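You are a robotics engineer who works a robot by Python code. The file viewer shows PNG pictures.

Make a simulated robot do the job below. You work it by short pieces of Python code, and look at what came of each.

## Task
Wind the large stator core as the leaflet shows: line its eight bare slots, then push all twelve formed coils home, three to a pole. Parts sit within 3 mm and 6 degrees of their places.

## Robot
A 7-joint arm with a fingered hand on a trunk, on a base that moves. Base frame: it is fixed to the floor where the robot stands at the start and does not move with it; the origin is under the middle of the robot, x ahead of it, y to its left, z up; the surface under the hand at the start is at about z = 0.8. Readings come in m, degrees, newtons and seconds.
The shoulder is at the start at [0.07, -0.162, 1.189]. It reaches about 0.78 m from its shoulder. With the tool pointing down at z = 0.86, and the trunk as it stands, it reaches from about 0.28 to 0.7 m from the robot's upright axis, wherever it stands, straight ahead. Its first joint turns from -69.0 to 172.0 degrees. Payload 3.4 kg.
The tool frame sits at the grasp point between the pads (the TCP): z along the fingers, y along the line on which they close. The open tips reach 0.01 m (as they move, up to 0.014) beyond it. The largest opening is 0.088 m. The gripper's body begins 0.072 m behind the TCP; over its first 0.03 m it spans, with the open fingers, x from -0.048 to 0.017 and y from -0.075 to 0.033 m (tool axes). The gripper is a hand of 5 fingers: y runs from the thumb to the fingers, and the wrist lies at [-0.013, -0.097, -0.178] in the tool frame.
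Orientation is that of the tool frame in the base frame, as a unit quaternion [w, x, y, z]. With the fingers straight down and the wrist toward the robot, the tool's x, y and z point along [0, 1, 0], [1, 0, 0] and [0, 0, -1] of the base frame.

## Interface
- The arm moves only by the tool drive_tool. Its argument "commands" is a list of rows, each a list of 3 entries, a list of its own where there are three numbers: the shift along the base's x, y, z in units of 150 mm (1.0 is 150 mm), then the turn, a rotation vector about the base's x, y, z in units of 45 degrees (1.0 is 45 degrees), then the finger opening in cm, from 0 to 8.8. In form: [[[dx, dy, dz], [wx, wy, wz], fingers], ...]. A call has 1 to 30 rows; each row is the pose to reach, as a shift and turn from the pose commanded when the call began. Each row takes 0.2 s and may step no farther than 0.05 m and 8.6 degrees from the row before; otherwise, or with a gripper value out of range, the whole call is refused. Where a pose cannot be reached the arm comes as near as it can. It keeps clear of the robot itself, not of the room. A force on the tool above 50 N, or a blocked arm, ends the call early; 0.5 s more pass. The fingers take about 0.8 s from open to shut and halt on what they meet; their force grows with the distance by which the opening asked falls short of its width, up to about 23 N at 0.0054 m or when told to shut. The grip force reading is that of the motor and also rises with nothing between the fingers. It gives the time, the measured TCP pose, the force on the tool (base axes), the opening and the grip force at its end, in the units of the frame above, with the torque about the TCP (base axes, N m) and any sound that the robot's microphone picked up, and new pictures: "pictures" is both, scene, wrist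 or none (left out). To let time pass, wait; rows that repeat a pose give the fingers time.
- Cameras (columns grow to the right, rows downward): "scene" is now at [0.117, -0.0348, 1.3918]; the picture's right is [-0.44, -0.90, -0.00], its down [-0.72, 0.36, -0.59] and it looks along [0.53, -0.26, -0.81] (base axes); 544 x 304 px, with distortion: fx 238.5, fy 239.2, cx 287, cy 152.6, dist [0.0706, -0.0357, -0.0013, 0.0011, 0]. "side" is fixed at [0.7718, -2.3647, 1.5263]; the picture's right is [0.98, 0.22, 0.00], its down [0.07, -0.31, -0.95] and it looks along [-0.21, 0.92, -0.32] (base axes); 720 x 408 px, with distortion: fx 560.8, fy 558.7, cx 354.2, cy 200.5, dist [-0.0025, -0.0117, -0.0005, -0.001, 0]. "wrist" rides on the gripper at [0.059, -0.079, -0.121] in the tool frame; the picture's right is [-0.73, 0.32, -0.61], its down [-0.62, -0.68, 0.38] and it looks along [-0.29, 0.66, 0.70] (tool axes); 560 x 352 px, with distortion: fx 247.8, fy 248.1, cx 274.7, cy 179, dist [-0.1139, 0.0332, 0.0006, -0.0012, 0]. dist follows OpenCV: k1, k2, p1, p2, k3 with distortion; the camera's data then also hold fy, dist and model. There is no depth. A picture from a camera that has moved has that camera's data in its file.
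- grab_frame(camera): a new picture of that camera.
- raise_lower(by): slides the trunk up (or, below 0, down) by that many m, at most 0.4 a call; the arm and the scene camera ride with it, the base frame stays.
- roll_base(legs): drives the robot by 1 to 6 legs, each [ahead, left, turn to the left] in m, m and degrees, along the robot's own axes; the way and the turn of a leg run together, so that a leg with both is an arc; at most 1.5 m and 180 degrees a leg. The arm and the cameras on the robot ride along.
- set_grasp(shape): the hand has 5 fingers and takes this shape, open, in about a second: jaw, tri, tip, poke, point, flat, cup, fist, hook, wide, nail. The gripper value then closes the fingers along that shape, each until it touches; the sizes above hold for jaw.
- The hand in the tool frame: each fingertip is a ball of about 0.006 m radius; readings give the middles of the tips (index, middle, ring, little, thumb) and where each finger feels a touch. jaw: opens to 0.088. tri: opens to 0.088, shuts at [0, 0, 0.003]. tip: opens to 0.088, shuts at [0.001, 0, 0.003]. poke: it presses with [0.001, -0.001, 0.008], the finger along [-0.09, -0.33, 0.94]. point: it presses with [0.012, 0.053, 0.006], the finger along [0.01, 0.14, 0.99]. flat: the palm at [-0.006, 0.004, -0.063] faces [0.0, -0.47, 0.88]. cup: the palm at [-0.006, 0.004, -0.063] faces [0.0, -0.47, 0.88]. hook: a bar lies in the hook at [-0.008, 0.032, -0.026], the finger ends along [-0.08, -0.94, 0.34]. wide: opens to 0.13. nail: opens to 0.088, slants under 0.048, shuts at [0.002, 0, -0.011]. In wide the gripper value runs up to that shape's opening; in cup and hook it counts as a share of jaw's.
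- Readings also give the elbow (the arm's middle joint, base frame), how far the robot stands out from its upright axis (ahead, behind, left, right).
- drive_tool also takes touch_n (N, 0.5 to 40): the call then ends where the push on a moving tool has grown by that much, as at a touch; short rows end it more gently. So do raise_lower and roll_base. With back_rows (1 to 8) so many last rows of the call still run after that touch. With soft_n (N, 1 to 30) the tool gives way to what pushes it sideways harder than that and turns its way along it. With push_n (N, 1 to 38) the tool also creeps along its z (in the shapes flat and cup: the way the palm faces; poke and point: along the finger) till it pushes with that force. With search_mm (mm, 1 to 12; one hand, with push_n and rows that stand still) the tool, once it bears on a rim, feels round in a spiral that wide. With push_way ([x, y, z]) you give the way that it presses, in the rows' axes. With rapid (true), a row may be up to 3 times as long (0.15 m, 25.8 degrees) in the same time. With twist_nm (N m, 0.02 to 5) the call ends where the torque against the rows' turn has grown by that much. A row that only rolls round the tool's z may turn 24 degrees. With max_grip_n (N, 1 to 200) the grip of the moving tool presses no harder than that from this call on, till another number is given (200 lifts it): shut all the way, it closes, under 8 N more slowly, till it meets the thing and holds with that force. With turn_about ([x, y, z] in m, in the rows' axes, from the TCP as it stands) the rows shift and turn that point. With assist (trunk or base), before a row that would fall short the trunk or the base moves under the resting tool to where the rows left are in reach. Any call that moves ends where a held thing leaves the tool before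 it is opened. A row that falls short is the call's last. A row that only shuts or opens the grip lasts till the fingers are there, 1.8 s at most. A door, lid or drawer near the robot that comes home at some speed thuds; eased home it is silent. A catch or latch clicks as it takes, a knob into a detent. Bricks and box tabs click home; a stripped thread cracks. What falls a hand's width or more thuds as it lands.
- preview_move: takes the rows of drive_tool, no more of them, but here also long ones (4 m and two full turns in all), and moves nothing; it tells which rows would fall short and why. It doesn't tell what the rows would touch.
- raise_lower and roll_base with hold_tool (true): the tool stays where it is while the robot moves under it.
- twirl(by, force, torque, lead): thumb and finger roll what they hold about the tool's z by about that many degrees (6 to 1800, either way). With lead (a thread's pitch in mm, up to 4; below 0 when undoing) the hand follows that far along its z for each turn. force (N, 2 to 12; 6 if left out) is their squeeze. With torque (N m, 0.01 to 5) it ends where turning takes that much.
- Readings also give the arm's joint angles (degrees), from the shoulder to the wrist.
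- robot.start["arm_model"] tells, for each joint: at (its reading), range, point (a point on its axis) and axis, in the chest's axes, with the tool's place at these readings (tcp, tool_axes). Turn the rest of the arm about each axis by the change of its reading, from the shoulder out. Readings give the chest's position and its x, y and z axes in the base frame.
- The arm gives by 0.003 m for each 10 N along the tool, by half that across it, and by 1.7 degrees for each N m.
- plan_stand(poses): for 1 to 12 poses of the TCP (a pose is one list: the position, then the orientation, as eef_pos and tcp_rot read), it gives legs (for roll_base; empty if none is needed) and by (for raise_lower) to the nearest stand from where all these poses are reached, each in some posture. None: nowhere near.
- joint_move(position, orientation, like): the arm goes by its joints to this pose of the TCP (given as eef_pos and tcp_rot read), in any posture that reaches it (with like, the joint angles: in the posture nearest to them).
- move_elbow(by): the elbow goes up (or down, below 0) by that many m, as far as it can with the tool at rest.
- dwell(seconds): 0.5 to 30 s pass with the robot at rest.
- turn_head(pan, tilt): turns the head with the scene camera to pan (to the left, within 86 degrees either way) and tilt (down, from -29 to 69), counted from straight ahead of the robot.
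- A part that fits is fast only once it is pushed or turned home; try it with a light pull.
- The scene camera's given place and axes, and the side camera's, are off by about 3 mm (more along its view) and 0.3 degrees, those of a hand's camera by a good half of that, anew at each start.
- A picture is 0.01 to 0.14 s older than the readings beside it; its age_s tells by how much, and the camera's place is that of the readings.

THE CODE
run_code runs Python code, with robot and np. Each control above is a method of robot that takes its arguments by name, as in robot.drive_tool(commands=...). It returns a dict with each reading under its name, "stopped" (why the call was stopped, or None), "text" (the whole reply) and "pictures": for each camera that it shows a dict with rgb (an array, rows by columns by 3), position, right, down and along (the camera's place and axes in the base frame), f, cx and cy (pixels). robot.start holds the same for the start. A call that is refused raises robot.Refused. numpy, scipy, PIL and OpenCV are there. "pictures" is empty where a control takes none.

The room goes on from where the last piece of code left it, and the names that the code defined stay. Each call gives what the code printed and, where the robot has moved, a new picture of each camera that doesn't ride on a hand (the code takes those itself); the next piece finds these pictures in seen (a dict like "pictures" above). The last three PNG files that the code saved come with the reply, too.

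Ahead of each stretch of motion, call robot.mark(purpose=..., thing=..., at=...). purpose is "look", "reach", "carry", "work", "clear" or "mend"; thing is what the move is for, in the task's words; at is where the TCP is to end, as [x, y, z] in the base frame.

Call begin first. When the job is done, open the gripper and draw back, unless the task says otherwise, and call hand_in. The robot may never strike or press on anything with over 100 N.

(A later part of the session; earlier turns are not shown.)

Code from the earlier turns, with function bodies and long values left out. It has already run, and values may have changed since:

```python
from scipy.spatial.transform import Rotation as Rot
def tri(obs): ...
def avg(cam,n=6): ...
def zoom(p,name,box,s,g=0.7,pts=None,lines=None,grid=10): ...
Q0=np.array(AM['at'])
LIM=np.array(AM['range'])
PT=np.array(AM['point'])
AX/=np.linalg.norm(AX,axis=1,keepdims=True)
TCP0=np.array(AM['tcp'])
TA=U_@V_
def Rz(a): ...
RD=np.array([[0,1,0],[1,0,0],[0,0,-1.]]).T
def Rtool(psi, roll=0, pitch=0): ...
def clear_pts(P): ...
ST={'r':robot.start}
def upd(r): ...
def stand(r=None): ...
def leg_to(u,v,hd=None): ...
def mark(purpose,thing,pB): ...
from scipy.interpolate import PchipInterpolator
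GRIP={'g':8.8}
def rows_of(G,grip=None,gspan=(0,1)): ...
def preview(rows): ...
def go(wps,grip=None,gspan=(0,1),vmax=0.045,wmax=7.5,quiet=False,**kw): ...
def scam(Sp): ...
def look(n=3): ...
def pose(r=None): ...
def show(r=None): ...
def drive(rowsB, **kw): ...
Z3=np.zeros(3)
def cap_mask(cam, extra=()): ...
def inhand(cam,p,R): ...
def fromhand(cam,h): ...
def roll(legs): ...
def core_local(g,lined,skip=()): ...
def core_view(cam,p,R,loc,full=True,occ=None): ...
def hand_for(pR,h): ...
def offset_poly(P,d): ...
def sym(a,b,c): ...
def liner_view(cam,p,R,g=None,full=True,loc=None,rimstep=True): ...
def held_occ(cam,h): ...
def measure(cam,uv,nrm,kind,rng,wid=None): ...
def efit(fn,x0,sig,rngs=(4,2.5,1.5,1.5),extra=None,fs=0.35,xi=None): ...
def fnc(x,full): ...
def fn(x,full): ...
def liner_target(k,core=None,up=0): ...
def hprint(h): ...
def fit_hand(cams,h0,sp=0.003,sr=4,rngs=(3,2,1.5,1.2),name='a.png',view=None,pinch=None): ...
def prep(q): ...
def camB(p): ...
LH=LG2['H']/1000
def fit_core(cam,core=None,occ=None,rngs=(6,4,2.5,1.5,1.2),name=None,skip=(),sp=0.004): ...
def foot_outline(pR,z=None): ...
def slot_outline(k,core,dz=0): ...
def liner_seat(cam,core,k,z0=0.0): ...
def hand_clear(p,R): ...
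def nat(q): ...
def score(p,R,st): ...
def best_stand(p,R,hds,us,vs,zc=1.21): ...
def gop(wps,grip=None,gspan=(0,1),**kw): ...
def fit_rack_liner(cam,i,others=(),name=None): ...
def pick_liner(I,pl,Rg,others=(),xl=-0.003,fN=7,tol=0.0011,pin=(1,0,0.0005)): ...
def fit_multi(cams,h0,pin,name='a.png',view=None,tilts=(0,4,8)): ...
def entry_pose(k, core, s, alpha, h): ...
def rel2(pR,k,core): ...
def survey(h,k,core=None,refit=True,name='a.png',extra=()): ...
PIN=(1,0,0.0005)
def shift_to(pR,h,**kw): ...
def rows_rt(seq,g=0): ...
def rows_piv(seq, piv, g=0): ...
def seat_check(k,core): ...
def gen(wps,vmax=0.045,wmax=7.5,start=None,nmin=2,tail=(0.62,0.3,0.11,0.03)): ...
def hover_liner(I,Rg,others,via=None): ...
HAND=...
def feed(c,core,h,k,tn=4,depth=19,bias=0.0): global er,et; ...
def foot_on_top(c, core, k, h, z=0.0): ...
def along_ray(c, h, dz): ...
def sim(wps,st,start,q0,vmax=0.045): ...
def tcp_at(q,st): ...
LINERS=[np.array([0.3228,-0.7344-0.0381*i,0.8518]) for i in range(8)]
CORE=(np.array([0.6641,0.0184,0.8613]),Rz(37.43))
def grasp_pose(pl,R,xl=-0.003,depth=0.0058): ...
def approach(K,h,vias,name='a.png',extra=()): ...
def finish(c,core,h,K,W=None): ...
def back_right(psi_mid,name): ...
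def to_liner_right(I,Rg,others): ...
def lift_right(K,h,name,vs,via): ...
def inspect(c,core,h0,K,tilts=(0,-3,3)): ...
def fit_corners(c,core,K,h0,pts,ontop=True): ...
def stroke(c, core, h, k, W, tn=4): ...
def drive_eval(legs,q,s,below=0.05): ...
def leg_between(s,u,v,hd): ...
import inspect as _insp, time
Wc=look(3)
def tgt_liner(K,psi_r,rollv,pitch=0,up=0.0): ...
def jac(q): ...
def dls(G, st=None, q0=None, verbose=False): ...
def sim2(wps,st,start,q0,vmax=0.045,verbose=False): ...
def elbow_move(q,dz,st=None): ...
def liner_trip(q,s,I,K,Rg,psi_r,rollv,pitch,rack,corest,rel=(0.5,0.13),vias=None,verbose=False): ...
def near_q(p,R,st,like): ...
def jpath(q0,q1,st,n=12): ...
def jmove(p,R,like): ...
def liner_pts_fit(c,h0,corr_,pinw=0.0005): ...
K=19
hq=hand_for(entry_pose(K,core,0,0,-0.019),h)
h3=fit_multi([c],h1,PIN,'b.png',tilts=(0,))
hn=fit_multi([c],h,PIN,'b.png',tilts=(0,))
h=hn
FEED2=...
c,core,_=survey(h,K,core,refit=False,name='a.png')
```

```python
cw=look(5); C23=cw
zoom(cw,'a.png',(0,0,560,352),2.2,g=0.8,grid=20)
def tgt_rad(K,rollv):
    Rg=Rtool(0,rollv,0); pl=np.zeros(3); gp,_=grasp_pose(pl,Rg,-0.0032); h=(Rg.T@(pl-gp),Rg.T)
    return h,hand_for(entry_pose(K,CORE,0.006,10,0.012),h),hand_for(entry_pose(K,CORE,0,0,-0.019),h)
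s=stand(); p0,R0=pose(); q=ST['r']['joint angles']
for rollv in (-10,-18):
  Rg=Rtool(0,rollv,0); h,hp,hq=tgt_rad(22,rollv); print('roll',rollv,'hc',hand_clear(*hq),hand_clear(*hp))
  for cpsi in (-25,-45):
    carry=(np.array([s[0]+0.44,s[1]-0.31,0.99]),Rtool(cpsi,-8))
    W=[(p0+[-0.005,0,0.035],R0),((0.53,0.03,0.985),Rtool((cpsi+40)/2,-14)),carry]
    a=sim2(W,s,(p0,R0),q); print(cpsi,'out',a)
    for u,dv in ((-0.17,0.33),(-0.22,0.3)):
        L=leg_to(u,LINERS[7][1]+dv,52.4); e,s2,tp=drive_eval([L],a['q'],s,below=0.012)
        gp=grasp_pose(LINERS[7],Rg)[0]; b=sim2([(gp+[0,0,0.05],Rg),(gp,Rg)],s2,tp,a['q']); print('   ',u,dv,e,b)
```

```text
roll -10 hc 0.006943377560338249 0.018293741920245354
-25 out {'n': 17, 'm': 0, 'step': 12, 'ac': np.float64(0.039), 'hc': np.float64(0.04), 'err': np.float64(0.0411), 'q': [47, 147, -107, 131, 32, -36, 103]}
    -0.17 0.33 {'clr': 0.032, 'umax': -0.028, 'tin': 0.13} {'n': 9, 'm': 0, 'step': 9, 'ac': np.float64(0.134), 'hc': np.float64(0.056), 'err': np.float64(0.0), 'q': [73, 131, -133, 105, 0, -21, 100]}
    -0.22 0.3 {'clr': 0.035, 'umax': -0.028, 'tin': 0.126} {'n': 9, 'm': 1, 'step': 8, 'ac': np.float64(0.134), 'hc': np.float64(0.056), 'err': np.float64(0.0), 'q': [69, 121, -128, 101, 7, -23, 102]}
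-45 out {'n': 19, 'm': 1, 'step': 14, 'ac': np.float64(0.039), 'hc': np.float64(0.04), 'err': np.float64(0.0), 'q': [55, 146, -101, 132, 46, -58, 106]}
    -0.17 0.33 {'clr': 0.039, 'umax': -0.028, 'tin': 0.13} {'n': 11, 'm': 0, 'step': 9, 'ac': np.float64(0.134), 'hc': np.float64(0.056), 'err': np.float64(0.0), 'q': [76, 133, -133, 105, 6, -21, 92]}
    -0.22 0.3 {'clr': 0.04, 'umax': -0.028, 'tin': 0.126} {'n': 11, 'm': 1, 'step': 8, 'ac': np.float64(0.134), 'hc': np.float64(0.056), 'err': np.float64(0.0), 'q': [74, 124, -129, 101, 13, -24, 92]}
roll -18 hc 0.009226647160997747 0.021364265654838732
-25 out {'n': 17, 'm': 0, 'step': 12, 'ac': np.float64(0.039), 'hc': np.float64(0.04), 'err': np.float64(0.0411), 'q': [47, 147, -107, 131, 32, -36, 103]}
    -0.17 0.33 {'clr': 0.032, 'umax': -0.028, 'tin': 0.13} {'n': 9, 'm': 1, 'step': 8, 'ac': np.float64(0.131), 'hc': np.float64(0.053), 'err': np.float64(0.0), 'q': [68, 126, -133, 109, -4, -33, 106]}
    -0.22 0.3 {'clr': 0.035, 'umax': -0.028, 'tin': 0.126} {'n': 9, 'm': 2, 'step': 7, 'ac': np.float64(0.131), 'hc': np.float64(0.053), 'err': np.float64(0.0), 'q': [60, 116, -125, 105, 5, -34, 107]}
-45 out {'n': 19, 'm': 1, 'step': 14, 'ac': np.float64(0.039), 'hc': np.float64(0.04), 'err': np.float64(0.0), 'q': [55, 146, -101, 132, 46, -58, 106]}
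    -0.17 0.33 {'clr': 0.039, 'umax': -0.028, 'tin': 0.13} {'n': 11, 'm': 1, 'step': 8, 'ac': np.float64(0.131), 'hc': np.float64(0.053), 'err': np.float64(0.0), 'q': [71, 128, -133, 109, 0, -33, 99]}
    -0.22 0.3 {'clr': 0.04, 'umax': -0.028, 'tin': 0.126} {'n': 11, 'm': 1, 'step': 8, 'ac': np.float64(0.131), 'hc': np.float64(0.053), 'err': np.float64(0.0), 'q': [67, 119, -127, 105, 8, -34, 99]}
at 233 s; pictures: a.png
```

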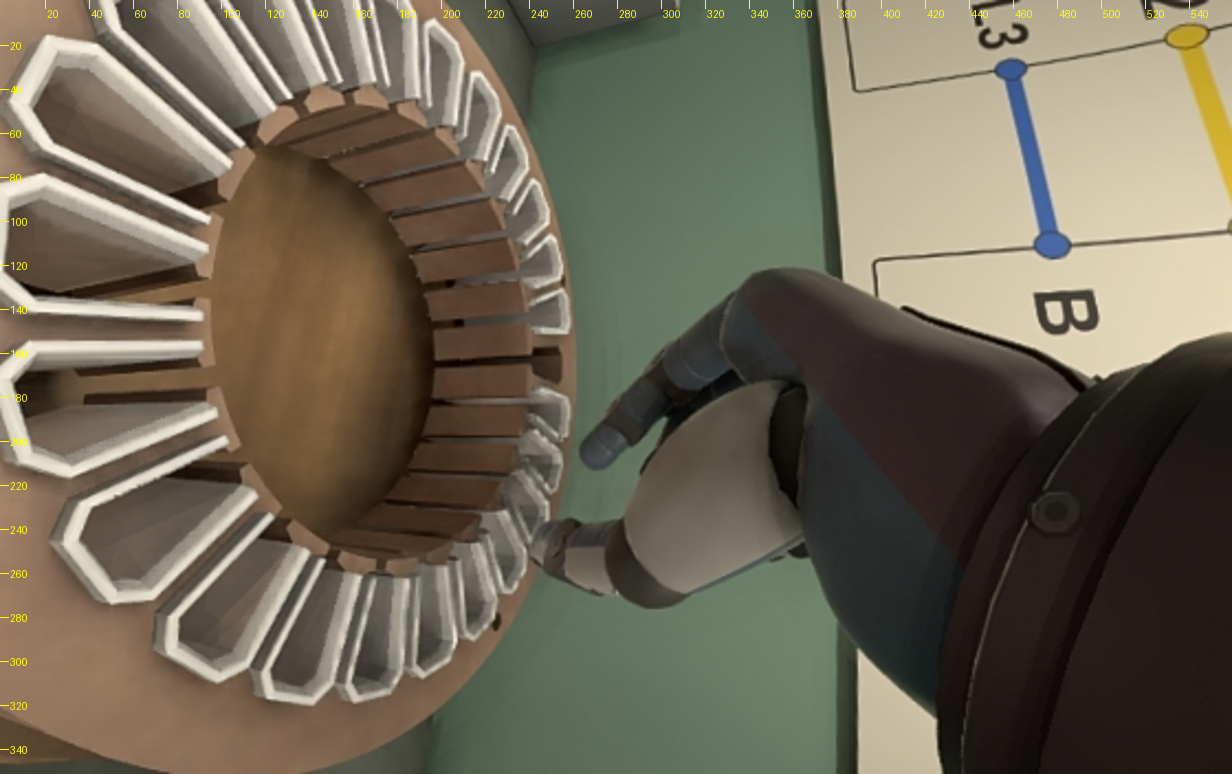

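```python
X,e=tri([(cw,(459,31)),(Wc,(475,128.7))]); print('poster dot',X,e)
AXa=np.array(AX,float); PTa=np.array(PT,float); Q0a=np.array(Q0,float)
def skew(a): return np.array([[0,-a[2],a[1]],[a[2],0,-a[0]],[-a[1],a[0],0]])
KK=np.array([skew(a) for a in AXa]); KK2=KK@KK
def bfk(q):
    N=len(q); a=np.radians(q-Q0a); S_=np.sin(a); C_=1-np.cos(a); R=np.broadcast_to(np.eye(3),(N,3,3)); t=np.zeros((N,3)); pts=np.empty((N,7,3)); axs=np.empty((N,7,3))
    for i in range(7):
        pts[:,i]=R@PTa[i]+t; axs[:,i]=R@AXa[i]
        R=R@(np.eye(3)+S_[:,i,None,None]*KK[i]+C_[:,i,None,None]*KK2[i]); t=pts[:,i]-R@PTa[i]
    return R@TCP0+t,R@TA,pts,axs
def e2R(E):
    sh=E.shape[:-1]; return (RD@Rot.from_euler('ZYX',(E*[-1,1,1]).reshape(-1,3),degrees=True).as_matrix()).reshape(*sh,3,3)
def R2e(R,near=None):
    e=Rot.from_matrix(RD.T@R).as_euler('ZYX',degrees=True)*[-1,1,1]
    if near is not None: e[0]+=360*np.round((near-e[0])/360)
    return e
def P6(pR,near=None): return np.r_[pR[0],R2e(pR[1],near)]
def bRz(h):
    a=np.radians(h); c,s_=np.cos(a),np.sin(a); R=np.zeros(h.shape+(3,3)); R[...,0,0]=c;R[...,0,1]=-s_;R[...,1,0]=s_;R[...,1,1]=c;R[...,2,2]=1; return R
OBST={'coretop':0.866}
def clear2(P):
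    def box(lo,hi): return np.linalg.norm(np.maximum(np.maximum(np.array(lo)-P,P-np.array(hi)),0),axis=-1)
    cr=np.hypot(np.maximum(np.hypot(P[...,0]-CORE[0][0],P[...,1]-CORE[0][1])-0.09,0),np.maximum(P[...,2]-OBST['coretop'],0))
    return np.min([cr,box((0.59,-1.15,0.8),(0.78,-0.92,0.89)),box((0.305,-1.27,0.8),(0.34,-0.98,0.873)),box((0.395,-1.22,0.8),(0.43,-0.77,0.887)),box((0.485,-1.26,0.8),(0.53,-0.73,0.902))],axis=0)
TT=np.linspace(0,1,5)[:,None]
def armpts(pts): return np.concatenate([pts[...,1:2,:]+(pts[...,3:4,:]-pts[...,1:2,:])*TT[2:],pts[...,3:4,:]+(pts[...,5:6,:]-pts[...,3:4,:])*np.linspace(0,1,7)[1:,None],pts[...,6:7,:]],-2)
def btrack(q,st,W,nsub):
    # q (N,7), st (N,4), W (N,k,6) waypoints incl. the start
    N,k,_=W.shape; t=np.concatenate([i+np.arange(1,n+1)/n for i,n in enumerate(nsub)])
    Y=PchipInterpolator(np.arange(k),W,axis=1)(t); Rt=e2R(Y[...,3:]); Rc=bRz(st[:,2]); o=st[:,[0,1,3]]
    pc=np.einsum('nji,nmj->nmi',Rc,Y[...,:3]-o[:,None]); Rcc=np.swapaxes(Rc,1,2)[:,None]@Rt
    q=q.copy(); Qs=[];Er=[];Ar=[]; sc=np.array([1,1,1,.25,.25,.25])
    for m in range(len(t)):
        for it in range(2):
            p,R,pts,axs=bfk(q); D=Rcc[:,m]@np.swapaxes(R,1,2)
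            e=np.c_[pc[:,m]-p,0.125*np.stack([D[:,2,1]-D[:,1,2],D[:,0,2]-D[:,2,0],D[:,1,0]-D[:,0,1]],1)]
            J=np.concatenate([np.cross(axs,p[:,None]-pts),axs*0.25],2)
            dq=(J@np.linalg.solve(np.swapaxes(J,1,2)@J+2e-5*np.eye(6),e[...,None]))[...,0]
            q=np.clip(q+np.clip(np.degrees(dq),-10,10),LIM[:,0],LIM[:,1])
        Qs.append(q); Er.append(np.linalg.norm(e,axis=1)); Ar.append(armpts(pts))
    Qs=np.stack(Qs,1); A=np.einsum('nij,nmkj->nmki',Rc,np.stack(Ar,1))+o[:,None,None]
    mg=np.minimum(Qs-LIM[:,0],LIM[:,1]-Qs); mg[...,3]=np.minimum(mg[...,3],Qs[...,3]-25)
    Yf=np.concatenate([W[:,:1],Y],1); dY=np.diff(Yf,axis=1)
    rows=np.maximum(np.linalg.norm(dY[...,:3],axis=-1)/0.045,np.linalg.norm(dY[...,3:],axis=-1)/7.5)
    return dict(q=Qs,m=mg.min(-1),err=np.stack(Er,1),A=A,Y=Y,R=Rt,rows=rows,t=t)
def bdrive(q,s0,s1,part):
    p,R,pts,_=bfk(q); t=np.linspace(0,1,22)[None]; th=np.radians(s1[:,2]-s0[:,2])[:,None]+1e-7
    d=((s1[:,0]-s0[:,0])+1j*(s1[:,1]-s0[:,1]))[:,None]; z=(s0[:,0]+1j*s0[:,1])[:,None]+d*(np.exp(1j*th*t)-1)/(np.exp(1j*th)-1)
    Rc=bRz(s0[:,2:3]+np.degrees(th)*t); o=np.stack([z.real,z.imag,np.broadcast_to(s0[:,3:4],z.shape)],-1)
    A=armpts(pts); H=np.einsum('nij,kj->nki',R,np.vstack([HAND,part]))+p[:,None]
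    Aw=np.einsum('nmij,nkj->nmki',Rc,A)+o[:,:,None]; Hw=np.einsum('nmij,nkj->nmki',Rc,H)+o[:,:,None]
    clr=np.minimum(clear_pts(Aw).min((1,2))-0.045,np.minimum(clear_pts(Hw),clear2(Hw)+0.012).min((1,2)))
    tin=np.minimum(np.hypot(z.real+0.42,z.imag-np.clip(z.imag,0.23,0.5))-0.261,np.hypot(np.maximum(z.real+0.58,0),z.imag-np.clip(z.imag,-0.15,0.5))-0.261).min(1)
    pe=np.einsum('nij,nj->ni',Rc[:,-1],p)+o[:,-1]
    return dict(clr=clr,umax=z.real.max(1),tin=tin,len=np.abs(d[:,0]),p=pe)
t0=time.time(); q=np.array(ST['r']['joint angles']); s=np.array(stand())
Wt=np.array([P6(pose()),P6(pose())+[0,0,0.035,0,0,0],[0.53,0.03,0.985,10,-14,0],[0.41,-0.1,0.99,-45,-8,0]])
o=btrack(np.tile(q,(200,1)),np.tile(s,(200,1)),np.tile(Wt,(200,1,1)),[4,14,14]); print(o['q'][0,-1].round(),o['m'][0].min(),o['err'][0].max(),o['rows'][0].sum(),time.time()-t0)
print(np.abs(e2R(np.array([30.,-20,7]))-Rtool(30,-20,7)).max())
import os; print(os.cpu_count())
```

```text
poster dot [0.7821 0.185  1.0376] [array([-0., -0.]), array([0., 0.])]
[  76.  147. -101.  132.   47.  -73.   91.] 0.0 0.020576456490947734 15.08477090332929 0.12382340431213379
2.220446049250313e-16
2
at 233 s; pictures: none, as the robot has not moved
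```

```python
exec(_insp.getsource(clear_pts).replace('0.776-P','0.781-P'))
pos_=lambda x:np.maximum(x,0)
def pathcost(o,part,free,fine,rep=None,name=''):
    # free: (t0,t1) where hand and part must clear everything; fine: t from which (or till which) fine work happens
    t=o['t']; H=np.einsum('nmij,kj->nmki',o['R'],np.vstack([HAND,part]))+o['Y'][:,:,None,:3]
    fr=(t>free[0])&(t<free[1]); ac=clear_pts(o['A']).min((1,2))-0.045
    hc=np.minimum(clear_pts(H[:,fr]),clear2(H[:,fr])+0.012).min((1,2)); hall=clear_pts(H[:,:,4:len(HAND)]).min((1,2))
    dq=np.abs(np.diff(o['q'],axis=1)); rate=(dq.max(-1)/np.maximum(o['rows'][:,1:],0.25)).max(1)
    c=o['rows'].sum(1)+0.012*dq.sum((1,2))+0.03*pos_(rate-14)**2+0.12*pos_(12-o['m'].min(1))**2+3000*pos_(o['err'].max(1)-0.002)+2e4*pos_(0.04-ac)**2+3e4*pos_(0.035-hc)**2+3e4*pos_(0.02-hall)**2
    fm=np.zeros(len(c))
    if fine is not None:
        f=t>=fine; fm=o['m'][:,f].min(1); c=c+0.08*pos_(22-fm)**2+0.05*pos_(18-np.abs(o['q'][:,f,5]).min(1))**2
    if rep is not None: rep.append('%-9s rows %.0f m %.0f fine %.0f rate %.0f ac %.3f hc %.3f/%.3f err %.4f q %s'%(name,o['rows'][0].sum(),o['m'][0].min(),fm[0],rate[0],ac[0],hc[0],hall[0],o['err'][0].max(),o['q'][0,-1].round().astype(int).tolist()))
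    return c
def drivecost(d,s0,s1,rep=None,name=''):
    c=15*d['len']+0.06*np.abs(s1[:,2]-s0[:,2])+4e4*pos_(0.04-d['clr'])**2+2e5*pos_(d['umax']-np.maximum(-0.028,s0[:,0]))**2+3e4*pos_(0.07-d['tin'])**2
    if rep is not None: rep.append('%-9s to %s clr %.3f umax %.3f tin %.3f'%(name,s1[0].round(3),d['clr'][0],d['umax'][0],d['tin'][0]))
    return c
def moved(P,s0,s1):
    Q=P.copy(); dh=s1[:,2]-s0[:,2]; z=((P[:,0]-s0[:,0])+1j*(P[:,1]-s0[:,1]))*np.exp(1j*np.radians(dh)); Q[:,0]=s1[:,0]+z.real; Q[:,1]=s1[:,1]+z.imag; Q[:,3]+=dh; return Q
UP=np.array([0,0,1.,0,0,0]); NOPART=np.zeros((1,3))
KEYS=[('V1',6),('C1',6),('S1',3),('C2',6),('S2',3),('V2',6)]
def unpack(X):
    o={};i=0
    for k,n in KEYS: o[k]=X[...,i:i+n]; i+=n
    return o
def trip(X,J,stage,q0,s0,P0,rep=None,noise=None,keep=None):
    # stages: 0 out,1 drive,2 reach,3 lift,4 drive,5 approach
    N=len(X); x=unpack(X); T=lambda a:np.tile(np.array(a,float),(N,1)); q=T(q0); s=T(s0); P=T(P0); c=np.zeros(N); part=J['part']; G=T(J['G']); keep={} if keep is None else keep
    rel=lambda C,s:C+np.c_[s[:,:2],np.zeros((N,4))]
    def land(S,k): return np.c_[S,s[:,3]]+(0 if noise is None else noise[k])
    if stage<=0:
        W=np.stack([P,P+J.get('back',UP*0.035),x['V1'],rel(x['C1'],s)],1); o=btrack(q,s,W,[3,12,12]); c+=pathcost(o,NOPART,(1.5,9),None,rep,'out'); q=o['q'][:,-1]; P=W[:,-1]; keep['out']=W[0]
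    if stage<=1:
        s1=land(x['S1'],0); c+=drivecost(bdrive(q,s,s1,NOPART),s,s1,rep,'drive'); P=moved(P,s,s1); s=s1; keep['S1']=s1[0]
    if stage<=2:
        W=np.stack([P,G+UP*J.get('over',0.05),G],1); o=btrack(q,s,W,[14,4]); c+=pathcost(o,NOPART,(0,0.7),1.4,rep,'reach'); q=o['q'][:,-1]; P=G; keep['reach']=W[0]
    if stage<=3:
        W=np.stack([P,P+UP*J.get('lift',0.04),rel(x['C2'],s)],1); o=btrack(q,s,W,[4,14]); c+=pathcost(o,part,(J.get('liftfree',1.6),9),None,rep,'lift'); q=o['q'][:,-1]; P=W[:,-1]; keep['lift']=W[0]
    if stage<=4:
        s1=land(x['S2'],1); c+=drivecost(bdrive(q,s,s1,part),s,s1,rep,'drive'); P=moved(P,s,s1); s=s1; keep['S2']=s1[0]
    Tp=T(J['Tp']); W=np.stack([P,x['V2'],Tp+J.get('pre',UP*0.028),Tp,T(J['Tq'])],1); o=btrack(q,s,W,[12,12,3,4]); c+=pathcost(o,part,(0,1.8),2.9,rep,'approach'); keep['approach']=W[0]; keep['q']=o['q'][0,-1]
    return c
SIG=np.r_[[.03,.04,.015,15,8,6],[.02,.05,.015,15,8,6],[.03,.06,5],[.02,.05,.015,15,8,6],[.01,.04,5],[.03,.04,.015,15,8,6]]
def optimise(x0,J,stage,iters=30,N=160,sc=1.0,state=None,seed=0,fix=(),quiet=False):
    q0,s0,P0=state or (ST['r']['joint angles'],stand(),P6(pose(),J.get('near')))
    rg=np.random.default_rng(seed); mu=np.array(x0,float); sg=SIG*sc; act=np.ones(len(mu),bool); act[:[0,12,15,15,21,24][stage]]=False; act[list(fix)]=False; n=act.sum()
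    C=np.eye(n); k=N//5; w=np.log(k+.5)-np.log(np.arange(1,k+1)); w/=w.sum()
    for it in range(iters):
        Z=rg.standard_normal((N,n))@np.linalg.cholesky(C).T; X=np.tile(mu,(N,1)); X[:,act]+=Z*sg[act]
        nz=rg.standard_normal((2,N,4))*[0.008,0.012,0.6,0]
        c=trip(X,J,stage,q0,s0,P0,noise=nz); i=np.argsort(c)[:k]; mu[act]+=w@Z[i]*sg[act]
        C=0.78*C+0.22*(Z[i].T*w)@Z[i]+1e-5*np.eye(n)
    rep=[]; keep={}; c=trip(mu[None],J,stage,q0,s0,P0,rep,keep=keep)
    if not quiet: print('cost %.1f'%c[0]); print('\n'.join(rep)); print({k:v.round(3).tolist() for k,v in unpack(mu).items()})
    return mu,keep,c[0]
Rg=Rtool(0,-14,0); h,hp,hq=tgt_rad(22,-14); gp=grasp_pose(LINERS[7],Rg,-0.0032)[0]
J8=dict(G=P6((gp,Rg)),Tp=P6(hp),Tq=P6(hq),part=np.array([h[0]+h[1]@[0,0,-LH]]))
x0=np.r_[[0.53,0.03,0.985,10,-14,0],[0.44,-0.33,0.99,-45,-8,0],[-0.19,-0.68,50],[0.44,-0.33,0.99,-45,-8,0],[-0.035,0.22,50],[0.53,0.03,0.98,-15,-10,0]]
t0=time.time(); x8,kp,c8=optimise(x0,J8,0); print(time.time()-t0)
```

```text
cost 69.8
out       rows 9 m 11 fine 0 rate 16 ac 0.045 hc 0.074/0.038 err 0.0010 q [40, 135, -83, 133, 74, -54, 48]
drive     to [-0.188 -0.632 35.802  1.209] clr 0.040 umax -0.028 tin 0.131
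reach     rows 5 m 13 fine 22 rate 14 ac 0.138 hc 0.051/0.083 err 0.0008 q [78, 113, -125, 102, 20, -28, 75]
lift      rows 4 m 13 fine 0 rate 14 ac 0.142 hc 0.059/0.088 err 0.0008 q [49, 129, -79, 131, 67, -53, 55]
drive     to [-0.038  0.17  37.716  1.209] clr 0.044 umax -0.038 tin 0.126
approach  rows 11 m 13 fine 30 rate 14 ac 0.078 hc 0.039/0.012 err 0.0023 q [57, 65, -71, 55, 58, -42, 22]
{'V1': [0.582, -0.009, 0.957, 37.733, -23.608, 6.487], 'C1': [0.431, -0.216, 0.99, 16.545, -19.134, 31.267], 'S1': [-0.188, -0.632, 35.802], 'C2': [0.432, -0.287, 0.995, -1.857, -12.543, 15.854], 'S2': [-0.038, 0.17, 37.716], 'V2': [0.532, 0.007, 1.0, 13.903, -3.06, -0.079]}
31.461517333984375
at 233 s; pictures: none, as the robot has not moved
```

```python
def gen6(W,vmax=0.045,wmax=7.5,tail=(0.62,0.3,0.11,0.03),slow=None):
    W=np.array(W,float); p0,R0=pose(); W[0]=P6((p0,R0),W[0,3]); k=len(W); t=np.linspace(0,k-1,300*(k-1)+1)
    Y=PchipInterpolator(np.arange(k),W,axis=0)(t); Rr=Rot.from_matrix(e2R(Y[:,3:])@R0.T); rv=Rr.as_rotvec()
    for i in range(1,len(rv)):
        n=np.linalg.norm(rv[i])
        if n>2:
            alt=rv[i]*(1-2*np.pi/n)
            if np.linalg.norm(alt-rv[i-1])<np.linalg.norm(rv[i]-rv[i-1]): rv[i]=alt
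    vm=np.full(len(t)-1,vmax)
    for a,b,v in (slow or []): vm[(t[1:]>a)&(t[1:]<=b)]=v
    c=np.r_[0,np.cumsum(np.maximum(np.maximum(np.linalg.norm(np.diff(Y[:,:3],axis=0),axis=1)/vm,np.degrees(np.linalg.norm(np.diff(rv,axis=0),axis=1))/wmax),1e-9))]
    for m in range(0,60):
        w=np.r_[[0.5] if m==0 else [0.45,0.85],np.ones(max(m-1,0)),tail]
        if c[-1]/w.sum()<=1.05: break
    tt=np.cumsum(w)/w.sum()*c[-1]; Z=np.c_[Y[:,:3],rv]; Z=np.array([np.interp(tt,c,Z[:,j]) for j in range(6)]).T
    return Z[:,:3],Z[:,3:],p0,R0
def go6(W,grip=None,gspan=(0,1),vmax=0.045,slow=None,tail=(0.62,0.3,0.11,0.03),pre=True,**kw):
    G=gen6(W,vmax,slow=slow,tail=tail); rows=rows_of(G,grip,gspan)
    if pre:
        a=dls(G); print('model',a)
        if not preview(rows): raise Exception('preview failed')
    r=upd(robot.drive_tool(commands=rows,**kw))
    if grip is not None: GRIP['g']=grip
    show(); return r
mark('clear','slot liner 7',kp['out'][-1,:3])
r=go6(kp['out'],3.4,(0.2,0.8))
x8,kp,c8=optimise(x8,J8,1,iters=12,sc=0.4)
```

```text
model {'n': 14, 'm': 11, 'step': 11, 'ac': np.float64(0.04), 'hc': np.float64(0.043), 'err': np.float64(0.0), 'q': [42, 135, -83, 133, 73, -55, 47]}
preview: every row is in reach
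t 237.2 stop None | p [ 0.4027 -0.006   0.9886] psi 5.7 z [-0.417 -0.417 -0.808] | F [-0.1 -0.9  0. ] | w 0.0328 gf 0.0 | q [39, 136, -83, 133, 73, -52, 48] | st [-0.029  0.213 52.582  1.209]
cost 56.2
drive     to [-0.158 -0.581 31.265  1.209] clr 0.041 umax -0.028 tin 0.131
reach     rows 6 m 13 fine 20 rate 15 ac 0.138 hc 0.051/0.083 err 0.0010 q [81, 115, -127, 98, 24, -22, 64]
lift      rows 5 m 12 fine 0 rate 15 ac 0.142 hc 0.075/0.088 err 0.0013 q [52, 122, -75, 132, 67, -56, 55]
drive     to [-0.036  0.175 33.182  1.209] clr 0.043 umax -0.036 tin 0.127
approach  rows 10 m 13 fine 27 rate 13 ac 0.078 hc 0.041/0.012 err 0.0021 q [59, 58, -68, 52, 55, -44, 19]
{'V1': [0.582, -0.009, 0.957, 37.733, -23.608, 6.487], 'C1': [0.431, -0.216, 0.99, 16.545, -19.134, 31.267], 'S1': [-0.158, -0.581, 31.265], 'C2': [0.431, -0.273, 0.993, -0.287, -9.472, 15.087], 'S2': [-0.036, 0.175, 33.182], 'V2': [0.54, -0.003, 0.996, 7.854, -3.512, 2.967]}
at 237 s; pictures: scene, side
```

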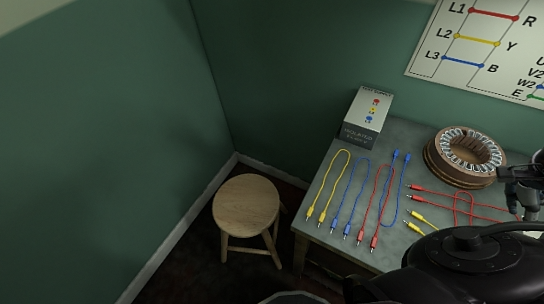

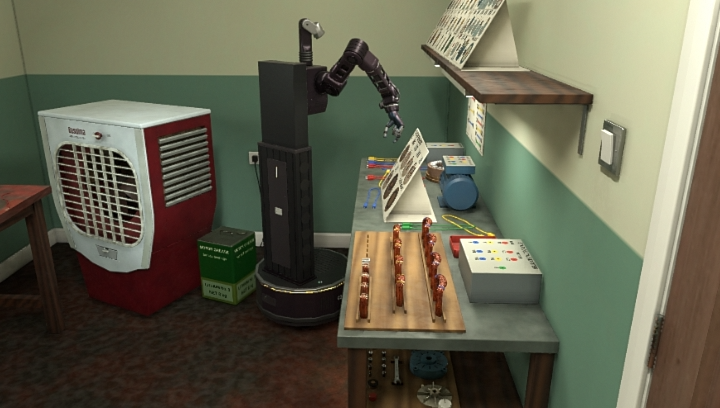

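```python
def drive_to(S):
    q=np.array(ST['r']['joint angles'])[None]; s=np.array(stand())[None]; s1=np.r_[S[:3],s[0,3]][None]
    d=bdrive(q,s,s1,PART['p']); print('drive clr %.3f umax %.3f tin %.3f'%(d['clr'][0],d['umax'][0],d['tin'][0]))
    if d['clr'][0]<0.028 or d['umax'][0]>max(-0.018,s[0,0]+0.002) or d['tin'][0]<0.04: raise Exception('drive too tight')
    r=roll([leg_to(*S[:3])]); print('landed off',(np.array(stand())[:3]-S[:3]).round(3)); return r
PART={'p':NOPART}
mark('reach','slot liner 8',J8['G'][:3])
r=drive_to(np.array([-0.165,-0.60,33]))
S6=avg('scene',6); CS6=scam(S6); C24=look(6)
zoom(C24,'a.png',(0,0,560,352),2.2,g=0.8,grid=50)
x8,kp,c8=optimise(x8,J8,2,iters=8,sc=0.4)
```

```text
drive clr 0.041 umax -0.029 tin 0.131
t 241.5 stop None | p [ 0.1559 -0.9604  0.9882] psi -15.1 z [-0.537 -0.24  -0.809] | F [ 0.2 -1.   0.6] | w 0.0328 gf 0.1 | q [39, 136, -83, 134, 73, -52, 48] | st [-0.171 -0.605 31.753  1.208]
landed off [-0.006 -0.005 -1.247]
cost 42.7
reach     rows 6 m 13 fine 23 rate 15 ac 0.138 hc 0.050/0.083 err 0.0009 q [77, 112, -124, 101, 20, -25, 73]
lift      rows 5 m 12 fine 0 rate 14 ac 0.142 hc 0.072/0.088 err 0.0012 q [54, 122, -75, 132, 68, -57, 61]
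drive     to [-0.036  0.176 33.092  1.208] clr 0.044 umax -0.036 tin 0.127
approach  rows 10 m 13 fine 27 rate 13 ac 0.078 hc 0.042/0.012 err 0.0021 q [59, 59, -68, 52, 56, -43, 19]
{'V1': [0.582, -0.009, 0.957, 37.733, -23.608, 6.487], 'C1': [0.431, -0.216, 0.99, 16.545, -19.134, 31.267], 'S1': [-0.158, -0.581, 31.265], 'C2': [0.438, -0.263, 0.998, -6.631, -5.89, 13.918], 'S2': [-0.036, 0.176, 33.092], 'V2': [0.539, -0.004, 0.996, 6.792, -3.157, 2.784]}
at 242 s; pictures: scene, side, a.png
```

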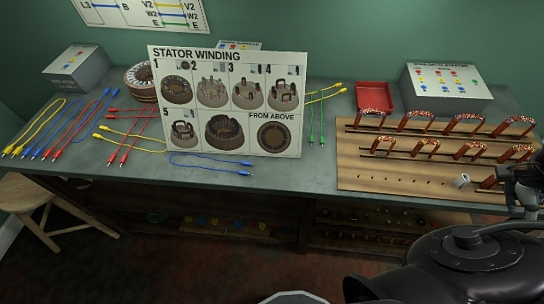

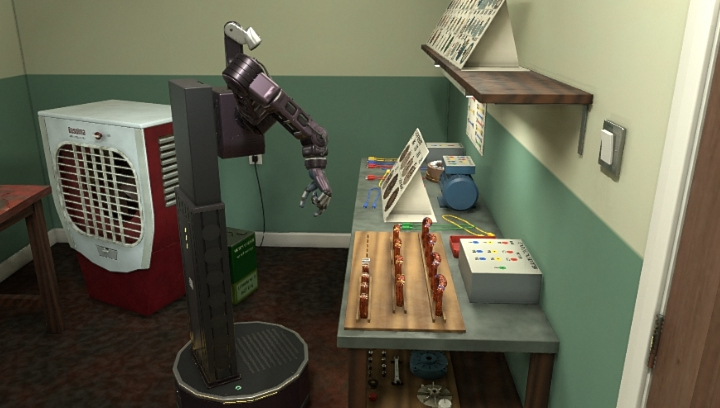

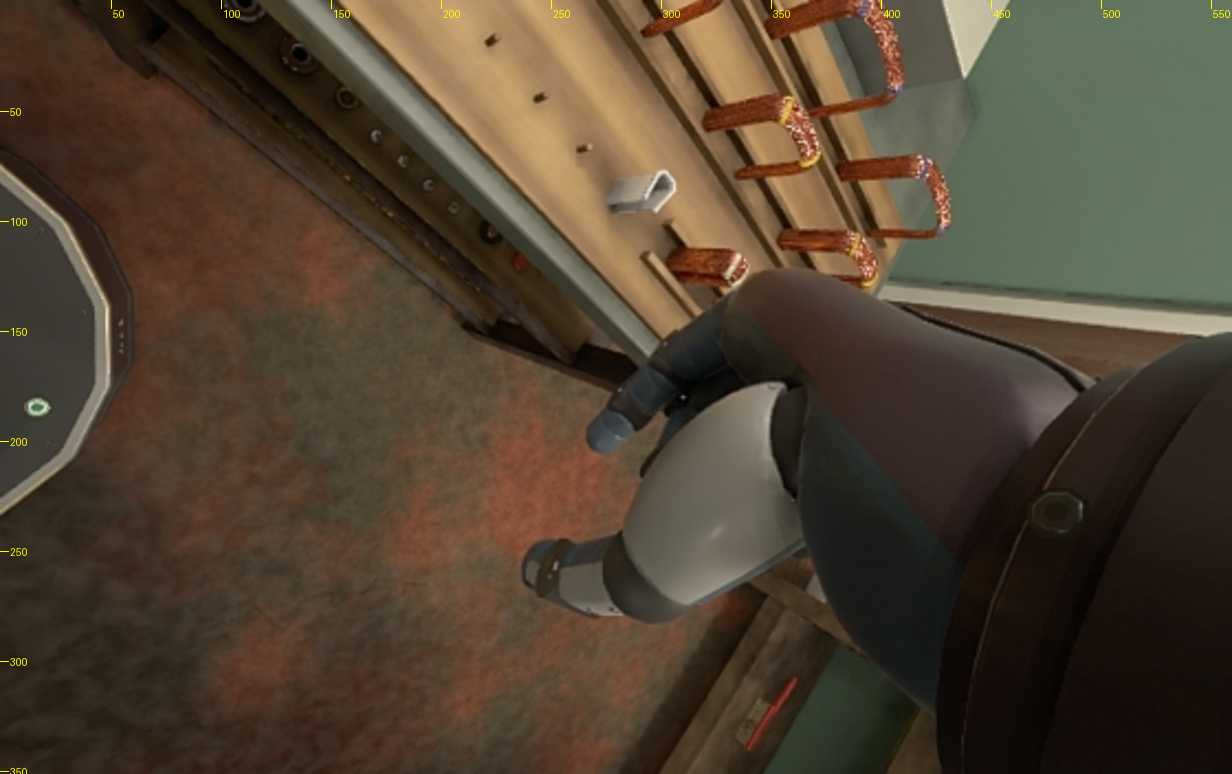

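```python
S6b=avg('scene',16); zoom(S6b,'a.png',(140,40,315,165),7,g=0.8,grid=0)
W=kp['reach'].copy(); W[-1,2]+=0.022
r=go6(W)
C25=look(5); C25['mask']=cap_mask(C25); pl=fit_rack_liner(C25,7,(),'c.png'); print('to go mm',((grasp_pose(pl,Rg,-0.0032)[0]-pose()[0])*1000).round(1)); print(ST['r']['fingertips'])
zoom(C25,'b.png',(0,0,560,352),2.2,g=0.8,grid=50)
```

```text
model {'n': 9, 'm': 13, 'step': 10, 'ac': np.float64(0.154), 'hc': np.float64(0.076), 'err': np.float64(0.0), 'q': [72, 114, -117, 104, 25, -26, 68]}
preview: every row is in reach
t 243.7 stop None | p [ 0.3215 -0.9988  0.8711] psi -0.1 z [-0.    -0.241 -0.97 ] | F [-0.2  0.   0.5] | w 0.0329 gf 0.0 | q [70, 115, -116, 104, 24, -26, 70] | st [-0.169 -0.603 31.765  1.209]
liner 7 n 101 rms 0.24 d mm [ 0.45  0.34 -0.7 ] yaw 1.1
to go mm [ -1.5  -1.1 -22.4]
[[-0.0003, 0.0232, 0.0028], [-0.007, -0.0039, -0.0399], [-0.0208, -0.0057, -0.0463], [-0.0296, -0.0071, -0.0516], [0.0006, -0.0231, 0.0032]]
at 244 s; pictures: scene, side, a.png, c.png, b.png
```

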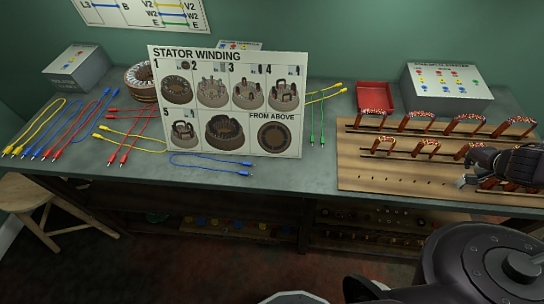

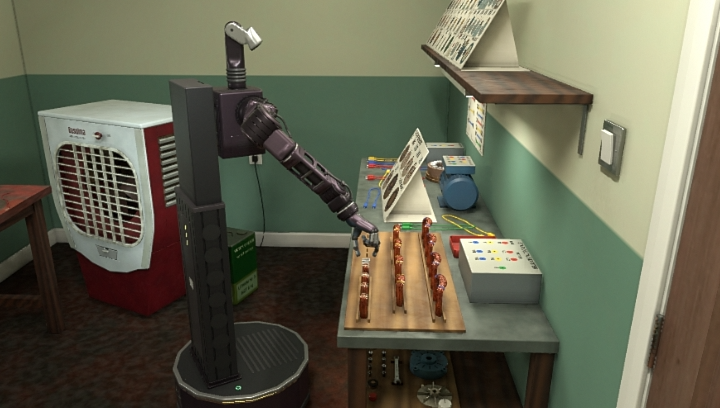

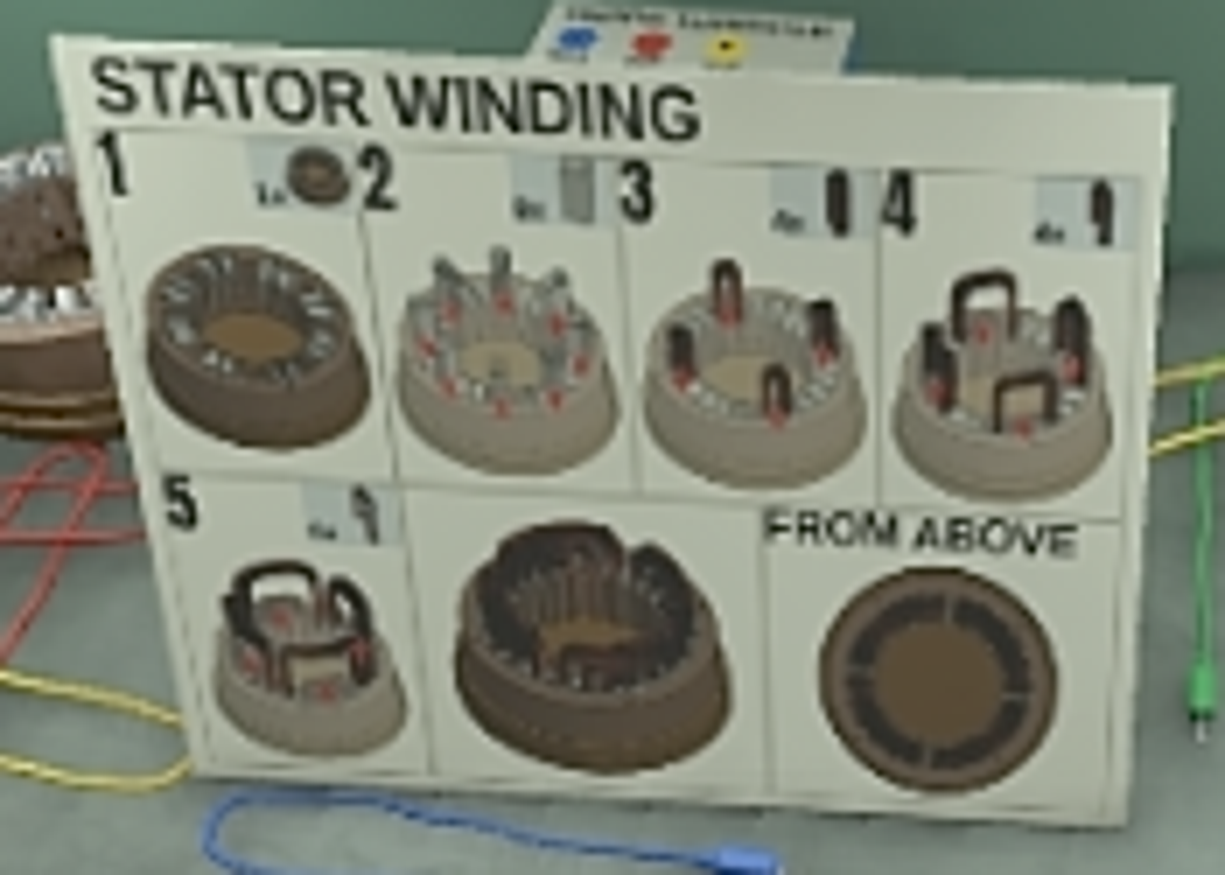

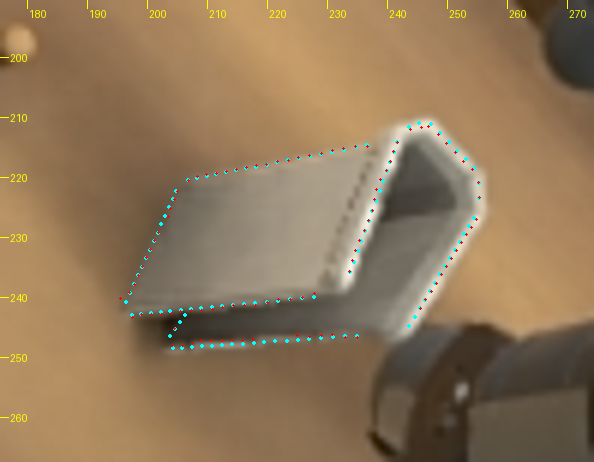

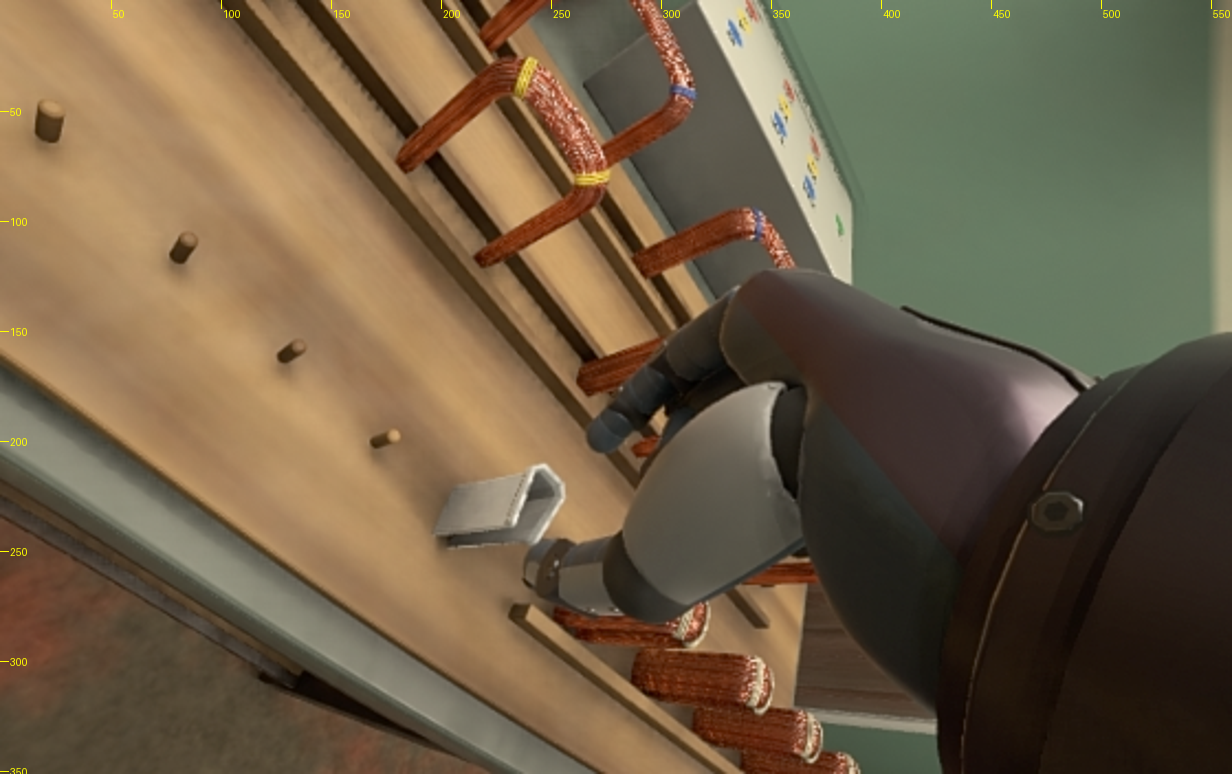

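```python
def gp_rad(pl): return pl+np.array([-0.0015,0,-0.0068])-Rg@np.array([0.0005,0,0.003])
gp=gp_rad(pl)
go([(gp+[0,0,0.013],Rg),(gp,Rg)],vmax=0.012)
c=look(4); c['mask']=cap_mask(c); C26=c; pl=fit_rack_liner(c,7,(),'a.png'); d=gp_rad(pl)-pose()[0]; print('left over mm',(d*1000).round(1))
zoom(c,'b.png',(160,130,380,330),5,g=0.8,grid=20)
```

```text
t 245.5 stop None | p [ 0.3205 -1.0021  0.8493] psi -0.0 z [ 0.001 -0.241 -0.97 ] | F [-0.3 -0.7 -0.2] | w 0.0329 gf 0.1 | q [76, 113, -124, 101, 19, -25, 74] | st [-0.169 -0.603 31.765  1.209]
liner 7 n 93 rms 0.23 d mm [ 0.42 -1.04 -0.21] yaw 2.1
left over mm [ 1.2  0.2 -1.4]
at 246 s; pictures: scene, side, a.png, b.png
```

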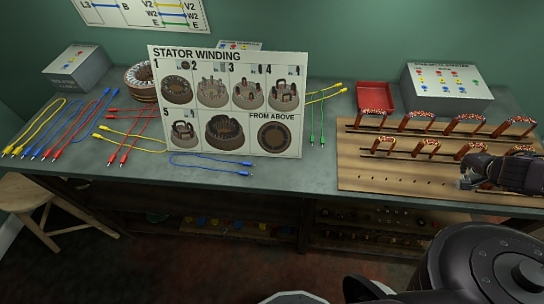

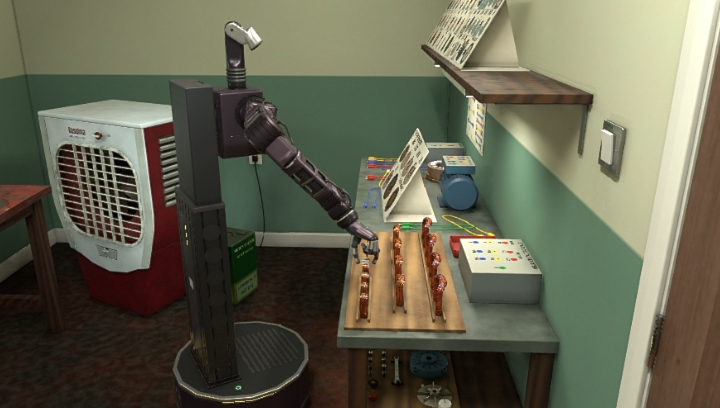

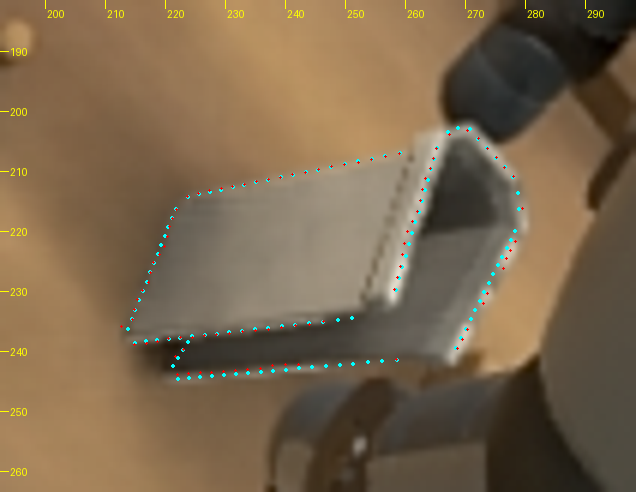

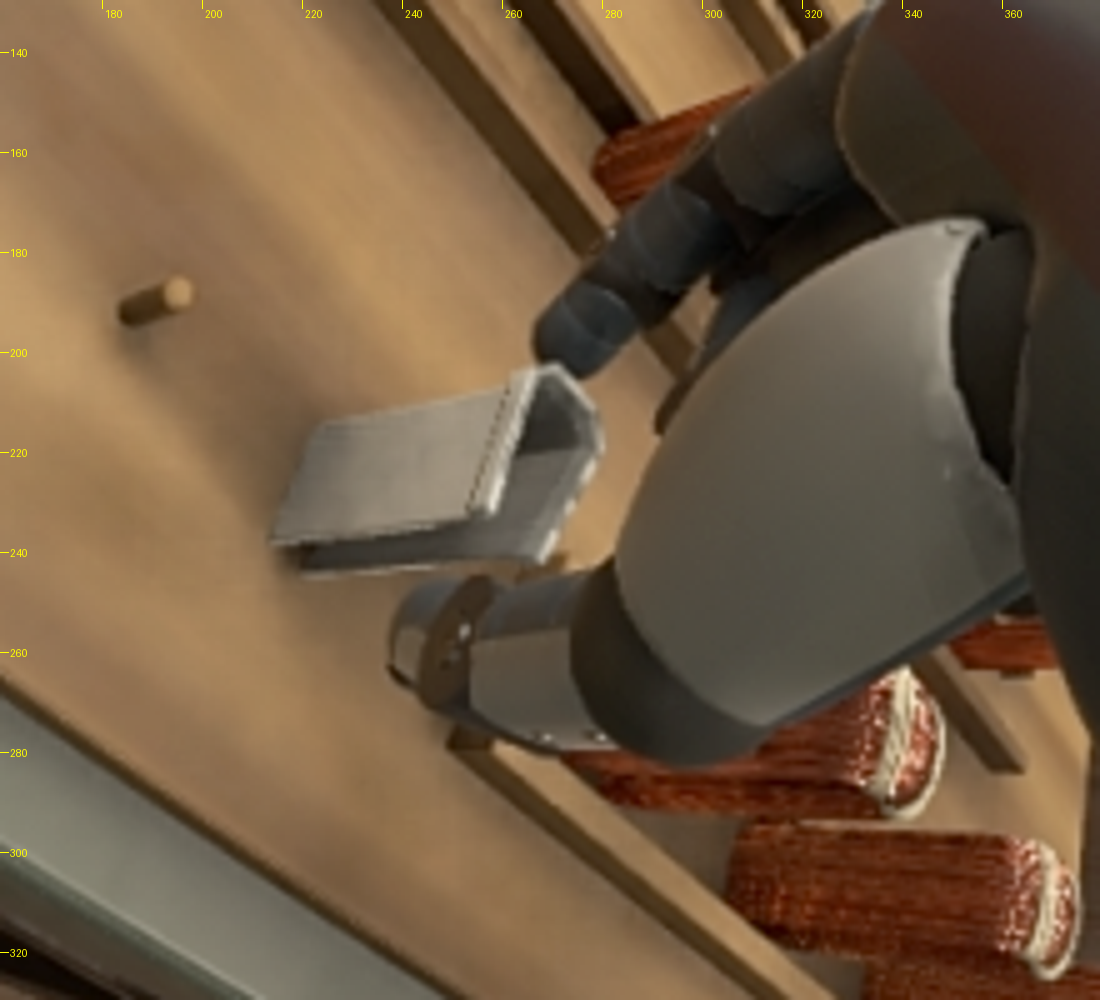

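```python
r=drive([(d,Z3,3.0),(d,Z3,0.0),(d,Z3,0.0)],max_grip_n=5.5)
c2=look(4); c2['mask']=cap_mask(c2); print(r['fingertips'])
h0=inhand(c,pl-d,Rz(1.5)); PINR=(1,0,0.0005)
h=fit_multi([c2],h0,PINR,'a.png',tilts=(0,)); hprint(h0)
zoom(c2,'b.png',(160,130,380,330),5,g=0.8,grid=20)
```

```text
t 247.0 stop None | p [ 0.3218 -1.0014  0.847 ] psi -0.1 z [ 0.    -0.242 -0.97 ] | F [-0.9 -0.5 -0.6] | w 0.0174 gf 5.6 | q [76, 112, -124, 101, 18, -25, 74] | st [-0.169 -0.603 31.765  1.209]
    {'mean force': [0.1, -0.25, 0.03], 'touch': [[-0.0006, 0.0114, 0.0032], None, None, None, [-0.0003, -0.0095, 0.0036]]}
[[0.0002, 0.015, 0.0023], [-0.0072, -0.003, -0.0447], [-0.0214, -0.0061, -0.0485], [-0.0304, -0.0075, -0.0548], [0.0001, -0.0131, 0.0023]]
n 77 rms 0.22 top in tool [-1.37  3.81 -4.32] bottom [ 8.47  3.48 37.55] axis [-0.229  0.008 -0.973] out [ 0.103  0.995 -0.016]
top in tool [-1.14  1.5  -3.6 ] bottom [ 9.24  1.45 38.15] axis [-0.241  0.001 -0.97 ] out [ 0.026  1.    -0.005]
at 247 s; pictures: scene, side, a.png, b.png
```

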